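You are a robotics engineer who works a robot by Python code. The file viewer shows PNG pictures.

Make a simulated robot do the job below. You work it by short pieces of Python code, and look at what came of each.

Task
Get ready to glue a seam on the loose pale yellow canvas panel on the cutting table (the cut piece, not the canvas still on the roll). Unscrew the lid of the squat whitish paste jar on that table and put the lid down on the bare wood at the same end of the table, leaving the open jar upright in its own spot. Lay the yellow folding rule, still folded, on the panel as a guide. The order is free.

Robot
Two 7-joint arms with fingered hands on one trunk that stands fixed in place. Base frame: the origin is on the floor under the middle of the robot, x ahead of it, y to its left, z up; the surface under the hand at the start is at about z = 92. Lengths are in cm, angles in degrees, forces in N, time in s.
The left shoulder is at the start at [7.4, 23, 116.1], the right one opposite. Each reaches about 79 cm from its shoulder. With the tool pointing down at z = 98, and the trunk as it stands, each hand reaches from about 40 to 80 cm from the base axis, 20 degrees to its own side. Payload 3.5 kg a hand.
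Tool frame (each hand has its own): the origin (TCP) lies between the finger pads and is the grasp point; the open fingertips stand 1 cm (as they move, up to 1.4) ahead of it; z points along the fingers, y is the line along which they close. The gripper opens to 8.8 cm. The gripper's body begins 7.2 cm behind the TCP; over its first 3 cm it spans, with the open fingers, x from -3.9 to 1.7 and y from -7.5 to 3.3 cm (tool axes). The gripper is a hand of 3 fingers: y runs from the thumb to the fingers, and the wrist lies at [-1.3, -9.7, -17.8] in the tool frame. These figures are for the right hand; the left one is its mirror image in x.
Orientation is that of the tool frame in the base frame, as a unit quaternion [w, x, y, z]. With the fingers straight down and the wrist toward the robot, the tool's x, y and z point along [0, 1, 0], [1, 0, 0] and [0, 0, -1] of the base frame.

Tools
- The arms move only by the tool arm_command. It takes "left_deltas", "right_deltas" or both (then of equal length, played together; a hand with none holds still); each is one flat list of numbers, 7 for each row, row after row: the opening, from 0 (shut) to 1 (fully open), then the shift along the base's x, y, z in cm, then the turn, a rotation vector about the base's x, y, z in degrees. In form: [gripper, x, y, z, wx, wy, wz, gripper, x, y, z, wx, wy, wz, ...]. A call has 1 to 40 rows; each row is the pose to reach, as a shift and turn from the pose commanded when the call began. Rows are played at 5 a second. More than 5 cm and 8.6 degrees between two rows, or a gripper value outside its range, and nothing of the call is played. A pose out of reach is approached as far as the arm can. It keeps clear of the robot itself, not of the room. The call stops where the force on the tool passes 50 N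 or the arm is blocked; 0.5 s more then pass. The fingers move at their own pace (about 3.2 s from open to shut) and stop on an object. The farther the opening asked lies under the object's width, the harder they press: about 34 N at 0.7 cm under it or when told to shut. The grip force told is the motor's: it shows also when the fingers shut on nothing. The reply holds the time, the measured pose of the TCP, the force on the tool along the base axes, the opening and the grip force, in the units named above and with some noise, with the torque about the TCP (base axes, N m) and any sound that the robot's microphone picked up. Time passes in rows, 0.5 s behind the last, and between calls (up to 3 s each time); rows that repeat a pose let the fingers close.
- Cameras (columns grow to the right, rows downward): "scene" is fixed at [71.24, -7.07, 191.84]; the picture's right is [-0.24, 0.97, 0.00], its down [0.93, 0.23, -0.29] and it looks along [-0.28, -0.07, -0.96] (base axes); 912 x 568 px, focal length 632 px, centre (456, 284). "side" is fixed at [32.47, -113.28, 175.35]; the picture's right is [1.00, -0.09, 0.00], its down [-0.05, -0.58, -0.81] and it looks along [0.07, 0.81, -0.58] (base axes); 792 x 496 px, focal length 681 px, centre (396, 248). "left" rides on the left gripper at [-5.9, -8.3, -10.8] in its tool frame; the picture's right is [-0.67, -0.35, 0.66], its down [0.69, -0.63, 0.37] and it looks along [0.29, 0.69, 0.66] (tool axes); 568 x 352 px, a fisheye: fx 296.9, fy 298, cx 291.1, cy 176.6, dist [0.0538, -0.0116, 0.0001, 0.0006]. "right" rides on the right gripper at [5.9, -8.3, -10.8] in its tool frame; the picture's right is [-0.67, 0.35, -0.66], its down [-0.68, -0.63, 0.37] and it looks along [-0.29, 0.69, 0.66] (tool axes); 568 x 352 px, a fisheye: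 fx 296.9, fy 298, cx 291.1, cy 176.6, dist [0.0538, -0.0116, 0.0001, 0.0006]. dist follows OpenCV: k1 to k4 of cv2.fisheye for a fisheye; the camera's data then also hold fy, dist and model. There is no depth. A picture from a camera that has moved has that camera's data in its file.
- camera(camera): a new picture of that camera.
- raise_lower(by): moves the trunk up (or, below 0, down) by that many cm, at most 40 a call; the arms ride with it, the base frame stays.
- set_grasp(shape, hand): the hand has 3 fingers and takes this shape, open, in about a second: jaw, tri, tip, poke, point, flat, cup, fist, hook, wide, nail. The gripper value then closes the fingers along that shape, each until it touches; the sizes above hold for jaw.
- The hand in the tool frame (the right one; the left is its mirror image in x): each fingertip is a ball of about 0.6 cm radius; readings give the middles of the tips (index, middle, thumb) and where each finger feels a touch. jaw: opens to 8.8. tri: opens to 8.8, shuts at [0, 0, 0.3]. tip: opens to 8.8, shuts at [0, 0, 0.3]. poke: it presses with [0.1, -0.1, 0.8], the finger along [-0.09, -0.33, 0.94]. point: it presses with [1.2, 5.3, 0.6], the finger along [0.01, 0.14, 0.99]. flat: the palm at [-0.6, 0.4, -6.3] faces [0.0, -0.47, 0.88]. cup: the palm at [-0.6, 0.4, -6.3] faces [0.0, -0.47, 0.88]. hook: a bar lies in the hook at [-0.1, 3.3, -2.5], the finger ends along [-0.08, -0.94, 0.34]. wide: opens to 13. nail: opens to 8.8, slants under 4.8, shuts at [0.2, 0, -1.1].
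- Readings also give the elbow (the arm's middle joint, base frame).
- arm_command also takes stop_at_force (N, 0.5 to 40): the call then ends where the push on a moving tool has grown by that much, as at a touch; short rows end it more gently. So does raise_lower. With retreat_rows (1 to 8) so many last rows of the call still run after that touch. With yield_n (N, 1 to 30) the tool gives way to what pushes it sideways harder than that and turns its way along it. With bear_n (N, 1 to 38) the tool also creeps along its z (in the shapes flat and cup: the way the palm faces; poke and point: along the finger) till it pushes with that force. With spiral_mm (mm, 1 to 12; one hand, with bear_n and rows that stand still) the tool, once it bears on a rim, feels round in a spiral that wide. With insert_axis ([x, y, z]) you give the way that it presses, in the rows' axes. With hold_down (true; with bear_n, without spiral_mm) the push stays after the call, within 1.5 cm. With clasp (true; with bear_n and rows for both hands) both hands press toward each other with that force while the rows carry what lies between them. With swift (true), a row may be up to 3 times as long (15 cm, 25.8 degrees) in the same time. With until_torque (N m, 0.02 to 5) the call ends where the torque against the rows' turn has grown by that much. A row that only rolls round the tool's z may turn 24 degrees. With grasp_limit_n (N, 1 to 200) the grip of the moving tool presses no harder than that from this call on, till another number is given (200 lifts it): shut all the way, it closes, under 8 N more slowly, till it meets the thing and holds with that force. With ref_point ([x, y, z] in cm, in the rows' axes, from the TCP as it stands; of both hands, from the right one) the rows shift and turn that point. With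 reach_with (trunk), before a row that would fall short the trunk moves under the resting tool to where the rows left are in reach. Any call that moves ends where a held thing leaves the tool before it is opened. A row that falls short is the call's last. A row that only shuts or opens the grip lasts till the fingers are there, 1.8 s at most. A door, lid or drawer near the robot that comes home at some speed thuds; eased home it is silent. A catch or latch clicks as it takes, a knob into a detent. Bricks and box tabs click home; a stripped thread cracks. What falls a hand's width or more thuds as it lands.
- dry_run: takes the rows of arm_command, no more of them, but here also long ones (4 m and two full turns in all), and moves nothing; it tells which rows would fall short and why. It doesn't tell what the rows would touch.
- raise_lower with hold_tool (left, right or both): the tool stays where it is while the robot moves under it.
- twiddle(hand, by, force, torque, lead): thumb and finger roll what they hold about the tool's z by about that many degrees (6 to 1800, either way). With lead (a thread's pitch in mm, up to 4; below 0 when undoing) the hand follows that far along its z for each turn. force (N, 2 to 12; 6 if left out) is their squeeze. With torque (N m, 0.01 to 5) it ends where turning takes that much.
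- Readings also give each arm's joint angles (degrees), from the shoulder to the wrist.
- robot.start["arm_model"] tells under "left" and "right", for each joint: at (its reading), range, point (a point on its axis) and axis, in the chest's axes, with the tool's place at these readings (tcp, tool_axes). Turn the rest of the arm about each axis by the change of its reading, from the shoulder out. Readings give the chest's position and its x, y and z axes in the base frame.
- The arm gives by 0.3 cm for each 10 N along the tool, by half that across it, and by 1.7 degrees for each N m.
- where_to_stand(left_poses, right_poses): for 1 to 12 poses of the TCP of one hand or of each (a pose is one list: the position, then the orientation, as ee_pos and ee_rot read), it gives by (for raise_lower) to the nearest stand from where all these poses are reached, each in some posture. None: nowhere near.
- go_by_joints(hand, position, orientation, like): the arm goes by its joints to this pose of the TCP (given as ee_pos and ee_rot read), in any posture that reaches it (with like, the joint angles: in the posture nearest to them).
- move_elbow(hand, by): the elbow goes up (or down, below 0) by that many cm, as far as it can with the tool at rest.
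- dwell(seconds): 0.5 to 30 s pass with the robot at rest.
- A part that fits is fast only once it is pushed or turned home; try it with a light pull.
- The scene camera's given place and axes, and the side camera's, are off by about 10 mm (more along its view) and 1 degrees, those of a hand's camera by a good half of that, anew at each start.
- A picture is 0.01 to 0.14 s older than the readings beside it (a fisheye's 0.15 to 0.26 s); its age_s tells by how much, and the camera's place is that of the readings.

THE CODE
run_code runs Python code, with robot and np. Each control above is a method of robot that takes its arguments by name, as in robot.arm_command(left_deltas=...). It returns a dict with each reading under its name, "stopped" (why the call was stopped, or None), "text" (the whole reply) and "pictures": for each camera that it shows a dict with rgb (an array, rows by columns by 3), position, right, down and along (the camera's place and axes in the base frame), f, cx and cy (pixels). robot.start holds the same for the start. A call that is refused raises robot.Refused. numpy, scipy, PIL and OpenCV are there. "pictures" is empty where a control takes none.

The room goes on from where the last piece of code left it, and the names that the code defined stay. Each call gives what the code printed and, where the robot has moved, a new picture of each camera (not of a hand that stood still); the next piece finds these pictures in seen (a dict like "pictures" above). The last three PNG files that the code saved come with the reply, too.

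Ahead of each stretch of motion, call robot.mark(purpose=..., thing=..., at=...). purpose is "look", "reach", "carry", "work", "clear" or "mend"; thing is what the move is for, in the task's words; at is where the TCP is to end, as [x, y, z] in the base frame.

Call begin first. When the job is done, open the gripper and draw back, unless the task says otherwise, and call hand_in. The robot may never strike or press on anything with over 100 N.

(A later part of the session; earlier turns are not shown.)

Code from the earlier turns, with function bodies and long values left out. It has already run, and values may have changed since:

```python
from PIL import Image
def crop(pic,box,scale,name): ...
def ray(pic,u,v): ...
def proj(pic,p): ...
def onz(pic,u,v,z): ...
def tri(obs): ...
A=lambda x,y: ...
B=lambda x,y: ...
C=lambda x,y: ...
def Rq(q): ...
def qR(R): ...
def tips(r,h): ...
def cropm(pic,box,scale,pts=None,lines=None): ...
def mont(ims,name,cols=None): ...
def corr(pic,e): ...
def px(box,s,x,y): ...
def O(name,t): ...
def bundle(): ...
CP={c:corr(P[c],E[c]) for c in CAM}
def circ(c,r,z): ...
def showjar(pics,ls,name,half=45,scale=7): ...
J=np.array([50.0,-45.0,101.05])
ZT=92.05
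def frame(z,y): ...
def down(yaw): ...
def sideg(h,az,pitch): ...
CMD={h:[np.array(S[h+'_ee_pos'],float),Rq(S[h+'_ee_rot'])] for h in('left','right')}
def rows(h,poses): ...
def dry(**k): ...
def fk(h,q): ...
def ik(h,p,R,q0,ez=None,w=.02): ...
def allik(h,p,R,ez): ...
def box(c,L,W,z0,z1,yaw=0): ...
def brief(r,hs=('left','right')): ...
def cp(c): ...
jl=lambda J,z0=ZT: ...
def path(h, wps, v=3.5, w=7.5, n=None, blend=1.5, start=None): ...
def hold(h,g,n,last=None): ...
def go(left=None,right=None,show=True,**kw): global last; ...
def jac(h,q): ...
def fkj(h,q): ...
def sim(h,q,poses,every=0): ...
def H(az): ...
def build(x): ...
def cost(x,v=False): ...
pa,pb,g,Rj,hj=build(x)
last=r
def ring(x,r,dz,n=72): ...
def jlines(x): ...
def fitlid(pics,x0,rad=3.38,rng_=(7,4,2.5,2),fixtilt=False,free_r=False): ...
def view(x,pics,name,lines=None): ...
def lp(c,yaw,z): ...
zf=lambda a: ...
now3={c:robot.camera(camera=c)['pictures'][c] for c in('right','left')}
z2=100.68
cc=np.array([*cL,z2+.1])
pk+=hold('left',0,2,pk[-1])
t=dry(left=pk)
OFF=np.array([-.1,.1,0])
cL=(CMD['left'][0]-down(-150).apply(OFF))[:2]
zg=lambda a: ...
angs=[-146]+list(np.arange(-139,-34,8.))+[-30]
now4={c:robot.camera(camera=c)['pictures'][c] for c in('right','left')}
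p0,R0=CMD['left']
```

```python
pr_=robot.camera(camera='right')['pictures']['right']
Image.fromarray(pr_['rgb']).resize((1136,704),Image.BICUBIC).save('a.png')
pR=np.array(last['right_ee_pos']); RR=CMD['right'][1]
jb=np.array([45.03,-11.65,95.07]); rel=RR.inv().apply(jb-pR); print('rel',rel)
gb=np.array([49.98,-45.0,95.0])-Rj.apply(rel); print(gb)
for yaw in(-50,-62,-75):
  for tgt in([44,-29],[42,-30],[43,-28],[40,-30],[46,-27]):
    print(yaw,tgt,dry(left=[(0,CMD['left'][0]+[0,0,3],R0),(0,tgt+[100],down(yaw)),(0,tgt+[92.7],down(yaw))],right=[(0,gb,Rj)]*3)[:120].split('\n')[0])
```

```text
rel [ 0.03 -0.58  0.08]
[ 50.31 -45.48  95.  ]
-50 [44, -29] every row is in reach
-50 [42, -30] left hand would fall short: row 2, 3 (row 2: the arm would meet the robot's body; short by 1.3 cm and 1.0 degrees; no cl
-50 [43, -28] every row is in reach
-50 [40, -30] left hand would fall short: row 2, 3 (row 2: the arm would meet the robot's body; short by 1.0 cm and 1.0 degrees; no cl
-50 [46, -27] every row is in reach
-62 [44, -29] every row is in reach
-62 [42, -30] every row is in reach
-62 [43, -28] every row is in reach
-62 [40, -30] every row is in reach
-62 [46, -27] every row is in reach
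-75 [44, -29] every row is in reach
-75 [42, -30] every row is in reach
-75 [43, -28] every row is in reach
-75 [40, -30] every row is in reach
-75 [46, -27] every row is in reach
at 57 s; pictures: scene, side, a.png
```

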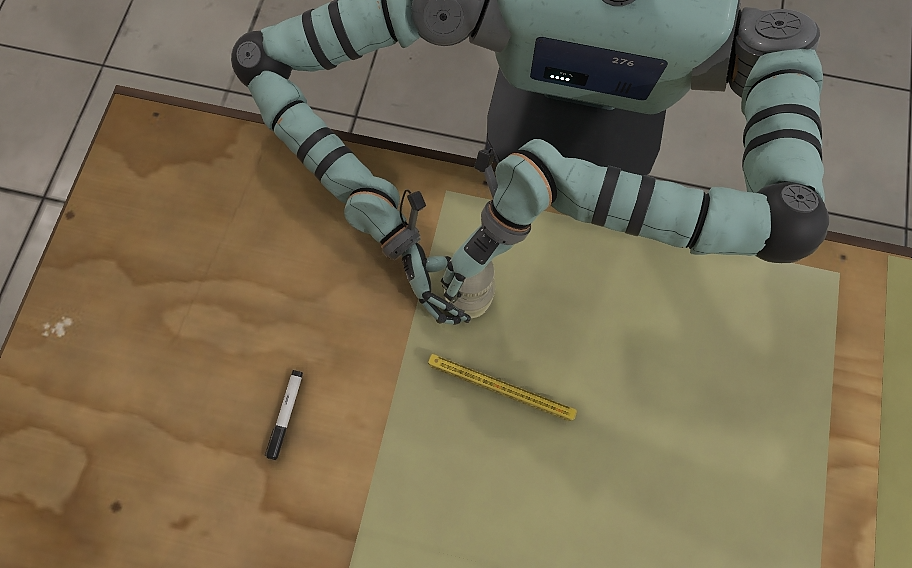

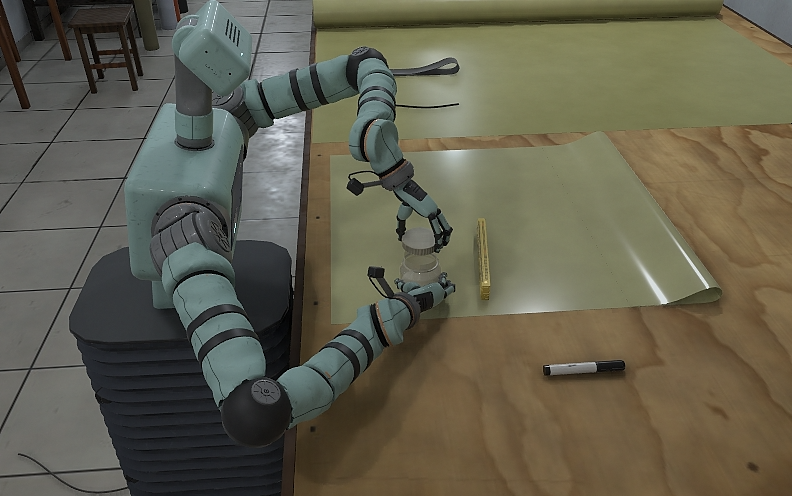

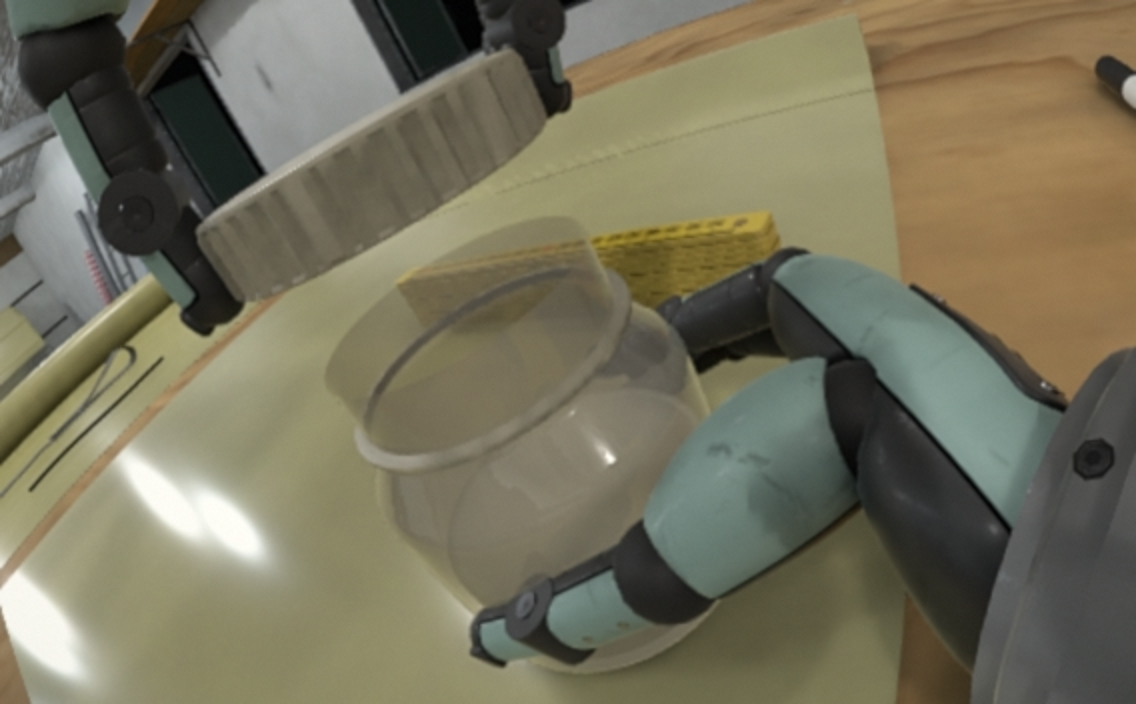

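```python
CMD['right'][0]=pR.copy(); CMD['left'][0]=np.array(last['left_ee_pos'],float)
N=26
pw=path('right',[(0,pR+[0,0,1.6],RR),(0,gb+[0,0,1.7],Rj),(0,gb+[0,0,.7],Rj)],v=2.0,w=6,n=N,blend=1.0)
LT=np.array([43,-29.5]); RL=down(-68); a0=CMD['left'][0]
sm=lambda u:(lambda v:v*v*(3-2*v))(np.clip(u,0,1))
pl=[]
for k in range(1,N+1):
    u=sm((k-4)/(N-5)); z=a0[2]+1.6*sm(k/3)-(a0[2]+1.6-94.2)*sm((k-15)/(N-15))
    pl.append((0,np.r_[a0[:2]+(LT-a0[:2])*u,z],down(-30-38*u)))
for a,b in zip(pl,pw): print(a[1],b[1],round(float(np.hypot(*(a[1]-b[1])[:2])),1))
Q2,EL2=sim('right',last['right_joint angles'],pw,6); Q3,EL3=sim('left',last['left_joint angles'],pl,6)
t=dry(left=pl,right=pw); print(t)
ok=all(np.hypot(*(a[1]-b[1])[:2])>11 or a[1][2]-b[1][2]>7.8 for a,b in zip(pl,pw)); print(ok)
if ok and t.startswith('every') and EL2[:,2].min()>101 and EL3[:,2].min()>102:
    robot.mark(purpose='carry',thing='open paste jar',at=[float(a) for a in gb])
    r=go(left=pl,right=pw)
```

```text
[ 44.94 -11.84 104.53] [ 45.62 -11.79  95.53] 0.7
[ 44.94 -11.84 105.31] [ 45.67 -12.12  96.27] 0.8
[ 44.94 -11.84 105.72] [ 45.82 -13.25  96.64] 1.7
[ 44.94 -11.84 105.72] [ 46.03 -14.73  96.67] 3.1
[ 44.93 -11.96 105.72] [ 46.24 -16.24  96.67] 4.5
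[ 44.89 -12.29 105.72] [ 46.45 -17.75  96.68] 5.7
[ 44.83 -12.82 105.72] [ 46.66 -19.26  96.68] 6.7
[ 44.76 -13.52 105.72] [ 46.87 -20.76  96.68] 7.5
[ 44.66 -14.37 105.72] [ 47.08 -22.27  96.68] 8.3
[ 44.56 -15.34 105.72] [ 47.29 -23.78  96.68] 8.9
[ 44.44 -16.42 105.72] [ 47.5  -25.29  96.68] 9.4
[ 44.31 -17.58 105.72] [ 47.71 -26.8   96.68] 9.8
[ 44.18 -18.79 105.72] [ 47.92 -28.3   96.68] 10.2
[ 44.04 -20.04 105.72] [ 48.13 -29.81  96.69] 10.6
[ 43.9  -21.3  105.72] [ 48.34 -31.32  96.69] 11.0
[ 43.76 -22.55 105.45] [ 48.55 -32.83  96.69] 11.3
[ 43.63 -23.76 104.72] [ 48.76 -34.33  96.69] 11.7
[ 43.5  -24.92 103.62] [ 48.97 -35.84  96.69] 12.2
[ 43.38 -26.   102.26] [ 49.18 -37.35  96.69] 12.7
[ 43.28 -26.97 100.74] [ 49.39 -38.86  96.69] 13.4
[ 43.18 -27.82  99.18] [ 49.6  -40.37  96.69] 14.1
[ 43.11 -28.52  97.66] [ 49.81 -41.87  96.7 ] 14.9
[ 43.05 -29.05  96.3 ] [ 50.02 -43.38  96.69] 15.9
[ 43.01 -29.38  95.2 ] [ 50.2  -44.72  96.53] 16.9
[ 43.   -29.5   94.47] [ 50.29 -45.3   96.05] 17.4
[ 43.  -29.5  94.2] [ 50.31 -45.48  95.7 ] 17.6
[ 45.6 -11.8  95.5] [ 39.  75. -49. 124.  41.  -7. 110.] elbow [ 19. -51. 106.]
[ 46.7 -19.3  96.7] [ 20.  81. -29. 125.  39.  -8. 116.] elbow [ 13. -53. 107.]
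[ 47.9 -28.3  96.7] [ -0.  81.  -9. 122.  36.  -8. 119.] elbow [  8. -54. 107.]
[ 49.2 -37.4  96.7] [-12.  78.   5. 116.  36. -10. 121.] elbow [  4. -54. 107.]
[ 50.3 -45.3  96. ] [-14.  74.  10. 110.  36. -14. 123.] elbow [  3. -53. 105.]
[ 50.3 -45.5  95.7] [-14.  74.  10. 109.  36. -13. 122.] elbow [  3. -53. 105.]
[ 44.9 -11.8 104.5] [114.  29. -77. 101.  96. -85.  97.] elbow [ 37.  23. 124.]
[ 44.8 -12.8 105.7] [114.  28. -76.  99.  97. -84.  94.] elbow [ 37.  22. 124.]
[ 44.2 -18.8 105.7] [113.  19. -72.  87.  97. -80.  76.] elbow [ 37.  18. 122.]
[ 43.4 -26.  102.3] [109.   4. -69.  70.  96. -72.  51.] elbow [ 36.  11. 118.]
[ 43.  -29.5  94.5] [102.  -6. -71.  57.  91. -63.  35.] elbow [ 34.   8. 113.]
[ 43.  -29.5  94.2] [101.  -6. -71.  57.  91. -63.  35.] elbow [ 34.   8. 113.]
every row is in reach
left fingertips at the last pose, as now bent (base frame): [[43.8, -32.7, 93.7], [45.1, -32.3, 93.8], [41.5, -25.8, 93.8]]
right fingertips at the last pose, as now bent (base frame): [[53.5, -47.9, 95.9], [52.7, -48.1, 94.5], [47.1, -41.8, 95.4]]
True
clock: 62.6
left_ee_pos: [42.98, -29.3, 94.01]
left_ee_rot: [-0.001, 0.981, 0.194, 0.0]
left_wrist_force: [-0.4, -0.7, 0.1]
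left_wrist_torque: [0.05, 0.01, 0.0]
left_width: 6.05
left_gripper_force: 29.8
left_shape: jaw
left_fingertips: [[-0.63, 3.44, 0.4], [0.89, 3.47, 0.37], [0.05, -3.74, 0.23]]
left_touch: [[-0.51, 3.17, 0.4], [0.95, 3.26, 0.3], [0.09, -3.43, 0.13]]
left_joint angles: [107.2, -2.9, -80.1, 59.8, 97.2, -55.8, 36.7]
left_elbow: [34.46, 8.27, 115.22]
right_ee_pos: [50.31, -45.25, 95.48]
right_ee_rot: [-0.209, 0.763, 0.303, 0.531]
right_wrist_force: [0.1, 0.7, -3.3]
right_wrist_torque: [-0.03, -0.03, -0.02]
right_width: 7.32
right_gripper_force: 33.8
right_shape: wide
right_fingertips: [[0.55, 4.27, 0.47], [-1.05, 3.71, 0.31], [-0.19, -4.67, 0.13]]
right_touch: [[0.6, 3.41, -0.98], [-0.95, 3.42, 0.35], [-0.11, -4.28, -0.95]]
right_joint angles: [-14.3, 73.6, 10.4, 110.3, 34.6, -13.9, 123.5]
right_elbow: [2.78, -53.32, 105.19]
left joints allow a turn about the tool's z of: [20.0, -10.0]
right joints allow a turn about the tool's z of: [120.0, -360.0]
chest position: [2.17, -0.29, 113.37]
--
at 63 s; pictures: scene, right, left, side
```

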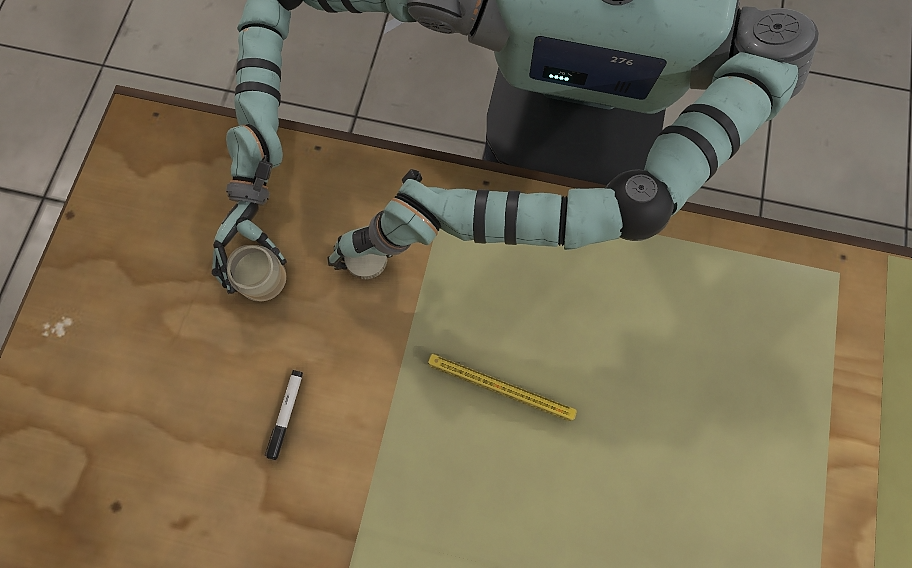

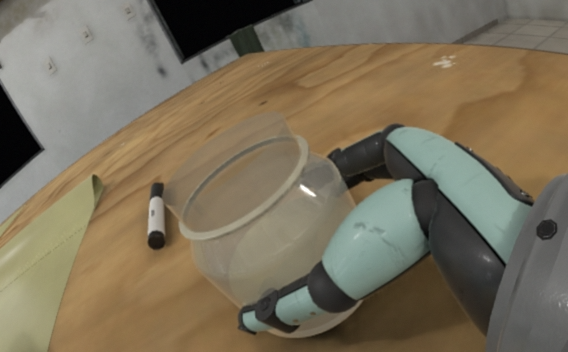

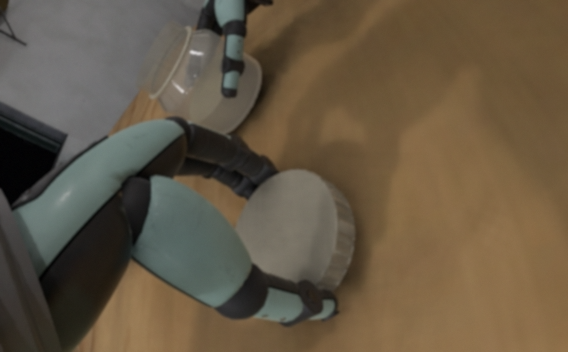

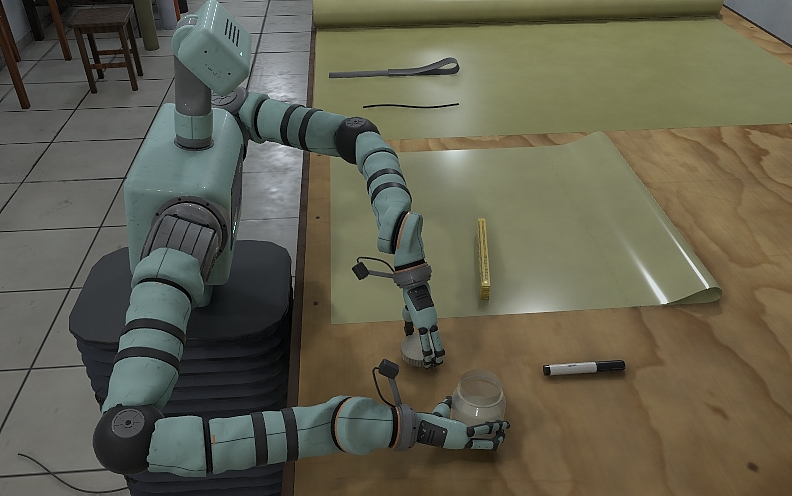

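```python
for h in('left','right'): CMD[h][0]=np.array(last[h+'_ee_pos'],float)
pL,RL_=CMD['left']; pR,RR=CMD['right']
r=go(left=[(0,pL+[0,0,-z],RL_) for z in(.3,.55,.7,.8,.88)],right=[(0,pR+[0,-.15,-z],RR) for z in(.1,.2,.3,.37,.43)],stop_at_force=6)
```

```text
clock: 63.8
left_ee_pos: [42.86, -29.45, 93.06]
left_ee_rot: [0.0, 0.981, 0.194, -0.001]
left_wrist_force: [-0.4, 0.0, -0.4]
left_wrist_torque: [0.0, -0.01, -0.01]
left_width: 6.05
left_gripper_force: 30.2
left_shape: jaw
left_fingertips: [[-0.63, 3.44, 0.4], [0.89, 3.47, 0.37], [0.05, -3.74, 0.23]]
left_touch: [[-0.54, 3.18, 0.37], [0.91, 3.24, 0.34], [-0.02, -3.41, 0.11]]
left_joint angles: [110.9, -2.9, -87.1, 59.6, 102.0, -49.4, 35.6]
left_elbow: [33.98, 7.99, 116.59]
right_ee_pos: [50.26, -45.57, 95.02]
right_ee_rot: [-0.21, 0.763, 0.302, 0.532]
right_wrist_force: [-1.2, 0.7, -1.0]
right_wrist_torque: [0.03, -0.02, 0.02]
right_width: 7.31
right_gripper_force: 33.7
right_shape: wide
right_fingertips: [[0.55, 4.27, 0.47], [-1.0, 3.59, 0.32], [0.04, -4.72, 0.27]]
right_touch: [[0.59, 3.42, -1.01], [-0.99, 3.23, 0.35], [0.07, -4.29, -0.98]]
right_joint angles: [-14.2, 73.6, 9.9, 109.6, 34.3, -13.0, 123.1]
right_elbow: [2.8, -53.22, 105.01]
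left joints allow a turn about the tool's z of: [20.0, 0.0]
right joints allow a turn about the tool's z of: [120.0, -360.0]
chest position: [2.07, -0.34, 113.42]
--
at 64 s; pictures: scene, right, left, side
```

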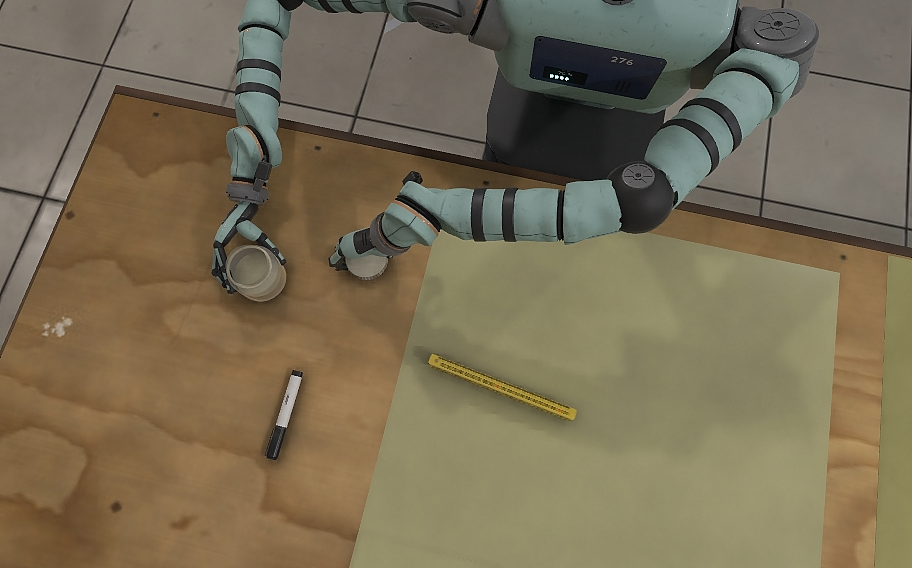

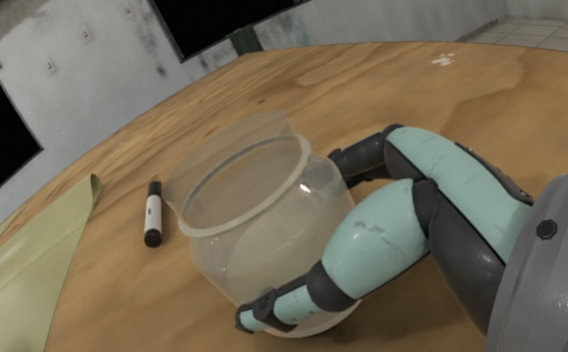

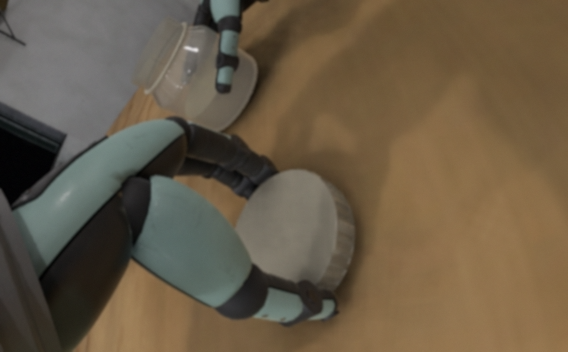

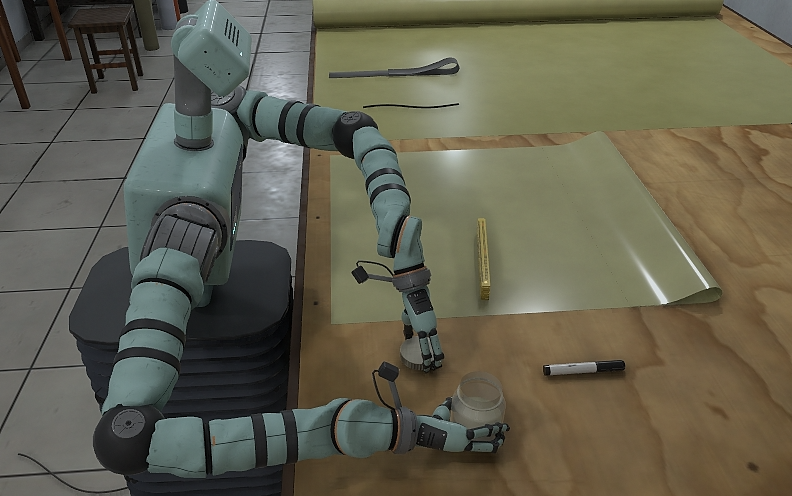

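```python
pL,RL_=CMD['left']; pR,RR=CMD['right']
r=go(left=[(0,pL+[0,0,-z],RL_) for z in(.1,.17)],right=[(0,pR+[0,0,-z],RR) for z in(.05,.1)],stop_at_force=5)
pL,RL_=CMD['left']; pR,RR=CMD['right']
ol=[(.95,pL,RL_)]; orr=[(.95,pR,RR)]
bl=path('left',[(1,pL+[0,0,4],RL_),(1,[46,-14,110],down(-55))],v=3,n=12,start=ol[0])
br=path('right',[(1,pR-6*hj+[0,0,1],RR),(1,pR-12*hj+[0,0,6.5],RR)],v=2,n=12,start=orr[0])
t=dry(left=ol+bl,right=orr+br); print(t)
if t.startswith('every'):
    robot.mark(purpose='clear',thing='open paste jar and its lid',at=[float(a) for a in br[-1][1]])
    r=go(left=ol+bl,right=orr+br)
```

```text
clock: 64.4
left_ee_pos: [42.89, -29.49, 93.13]
left_ee_rot: [0.0, 0.981, 0.194, 0.0]
left_wrist_force: [-0.5, -0.3, 0.7]
left_wrist_torque: [-0.03, -0.05, 0.0]
left_width: 6.05
left_gripper_force: 31.0
left_shape: jaw
left_fingertips: [[-0.63, 3.44, 0.4], [0.89, 3.47, 0.37], [0.05, -3.74, 0.23]]
left_touch: [[-0.48, 3.24, 0.39], [0.94, 3.23, 0.38], [0.04, -3.42, 0.01]]
left_joint angles: [110.8, -2.9, -87.2, 59.8, 101.7, -49.2, 35.8]
left_elbow: [33.98, 7.99, 116.59]
right_ee_pos: [50.25, -45.63, 95.07]
right_ee_rot: [-0.21, 0.763, 0.302, 0.532]
right_wrist_force: [0.8, -0.8, 0.2]
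right_wrist_torque: [0.04, -0.06, -0.01]
right_width: 7.3
right_gripper_force: 34.1
right_shape: wide
right_fingertips: [[0.55, 4.27, 0.47], [-1.0, 3.59, 0.32], [0.04, -4.72, 0.27]]
right_touch: [[0.59, 3.44, -1.05], [-1.0, 3.28, 0.3], [0.14, -4.29, -0.89]]
right_joint angles: [-14.2, 73.3, 9.8, 109.7, 34.2, -13.0, 122.9]
right_elbow: [2.8, -53.21, 104.94]
left joints allow a turn about the tool's z of: [20.0, 0.0]
right joints allow a turn about the tool's z of: [120.0, -360.0]
chest position: [2.06, -0.34, 113.43]
--
every row is in reach
left fingertips at the last pose, as now bent (base frame): [[47.5, -17.2, 109.7], [48.7, -16.4, 109.7], [43.8, -10.9, 109.7]]
right fingertips at the last pose, as now bent (base frame): [[44.7, -56.3, 101.7], [43.8, -56.4, 100.4], [38.3, -50.1, 101.5]]
clock: 68.4
left_ee_pos: [45.94, -14.0, 110.08]
left_ee_rot: [0.001, 0.953, 0.303, -0.001]
left_wrist_force: [0.4, -0.4, -0.5]
left_wrist_torque: [-0.01, 0.02, 0.0]
left_width: 8.14
left_gripper_force: 0.1
left_shape: jaw
left_fingertips: [[-0.52, 4.71, 0.34], [0.91, 4.99, 0.33], [0.05, -5.06, 0.05]]
left_joint angles: [124.0, 32.2, -83.5, 90.4, 113.9, -62.3, 52.0]
left_elbow: [34.87, 22.96, 129.1]
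right_ee_pos: [41.48, -53.78, 101.58]
right_ee_rot: [-0.21, 0.763, 0.302, 0.531]
right_wrist_force: [0.0, 0.3, 0.1]
right_wrist_torque: [0.0, -0.04, 0.01]
right_width: 12.98
right_gripper_force: 0.0
right_shape: wide
right_fingertips: [[0.44, 7.06, -1.22], [-1.03, 7.12, -1.1], [0.0, -7.07, -1.37]]
right_joint angles: [-64.3, 83.2, 47.0, 107.0, 34.1, 13.7, 125.7]
right_elbow: [-3.83, -52.82, 117.79]
left joints allow a turn about the tool's z of: [90.0, -70.0]
right joints allow a turn about the tool's z of: [0.0, -360.0]
chest position: [2.03, -0.27, 113.31]
--
at 69 s; pictures: scene, right, left, side
```

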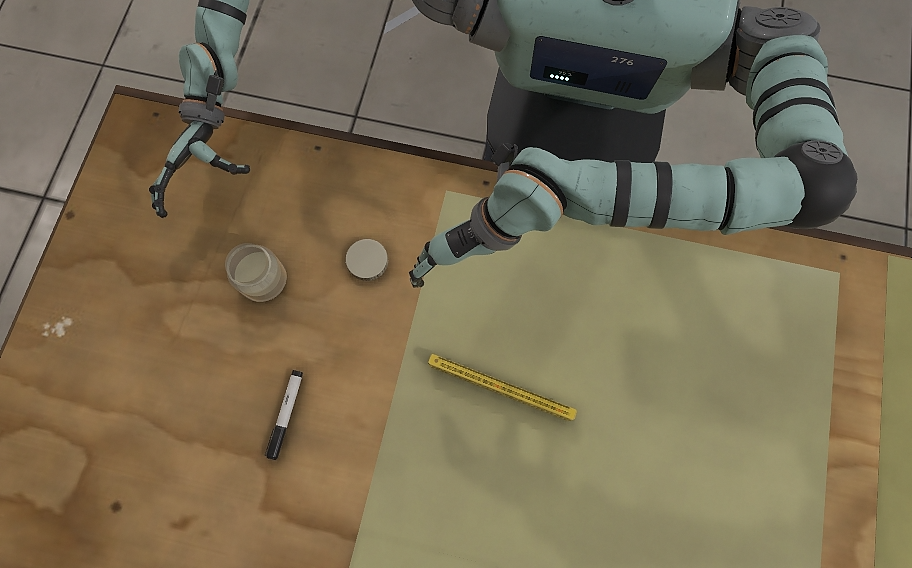

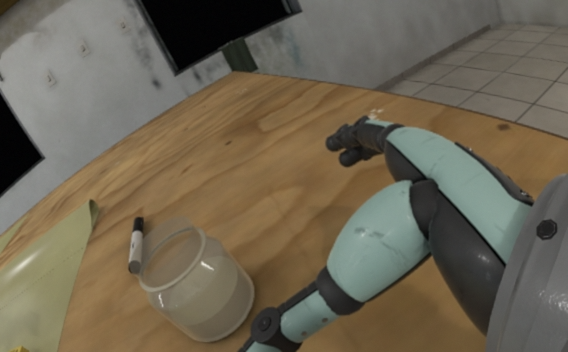

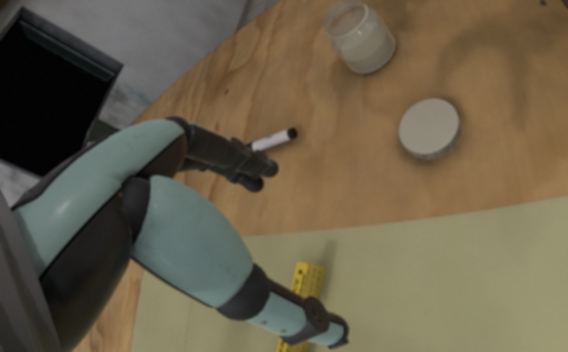

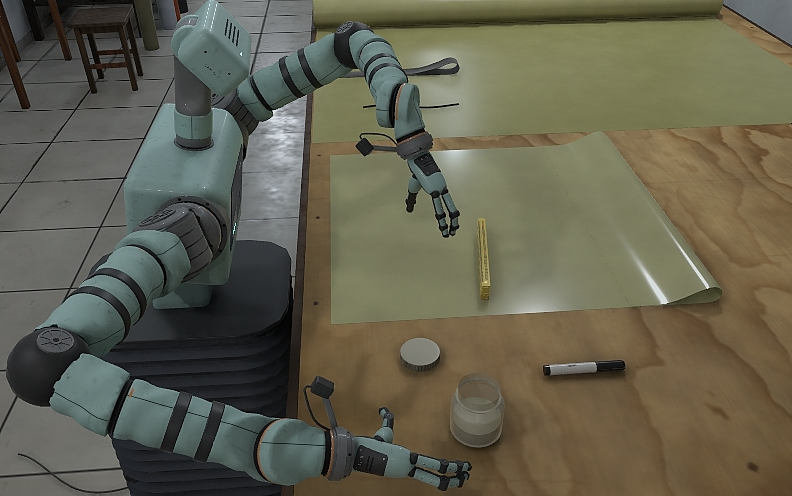

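```python
print('lid',fitlid([cp('scene'),cp('side'),cp('left')],[43,-29.5,93.55,0,0]))
print('rule ends',onz(cp('scene'),430.5,358,95.5),onz(cp('scene'),575.5,414.5,95.5))
l0=[circ(J,4,ZT+.2)]
mont([cropm(CP['scene'],(200,210,460,320),3,None,l0),cropm(cp('scene'),(200,210,460,320),3,None,l0),cropm(CP['side'],(380,310,640,460),3,None,l0),cropm(cp('side'),(380,310,640,460),3,None,l0)],'a.png',2)
```

```text
lid (array([ 43.02, -29.29,  93.53,  -0.67,  -0.3 ,   3.38]), 0.1387355609457921)
rule ends [ 56.92 -14.94  95.5 ] [60.26  8.08 95.5 ]
at 69 s; pictures: a.png
```

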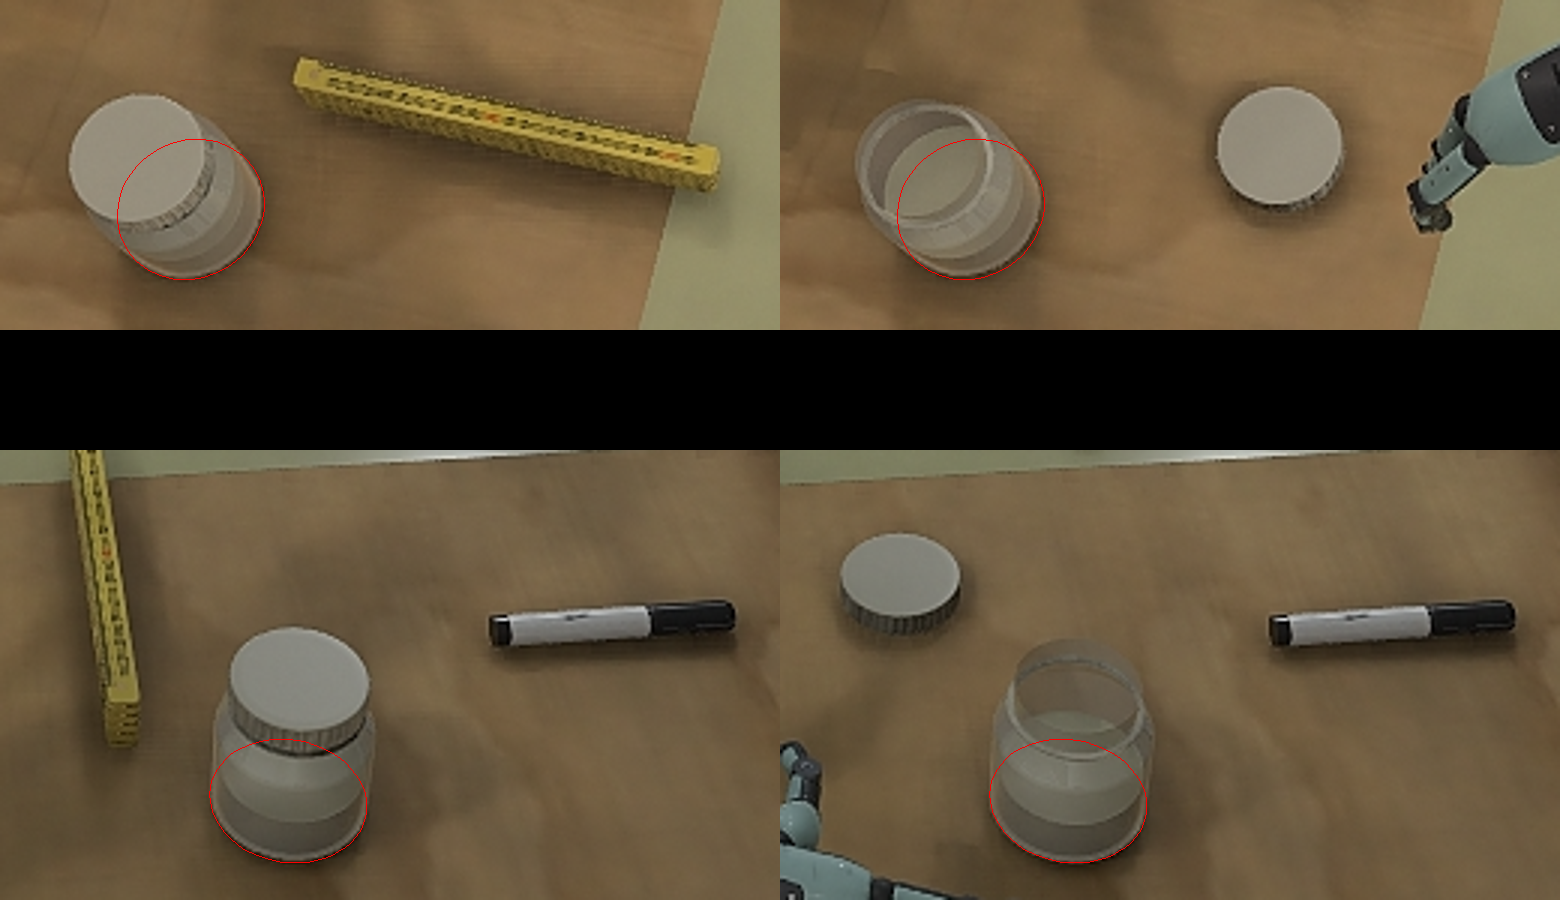

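Request:
hand_in()

```text
Handed in.
```

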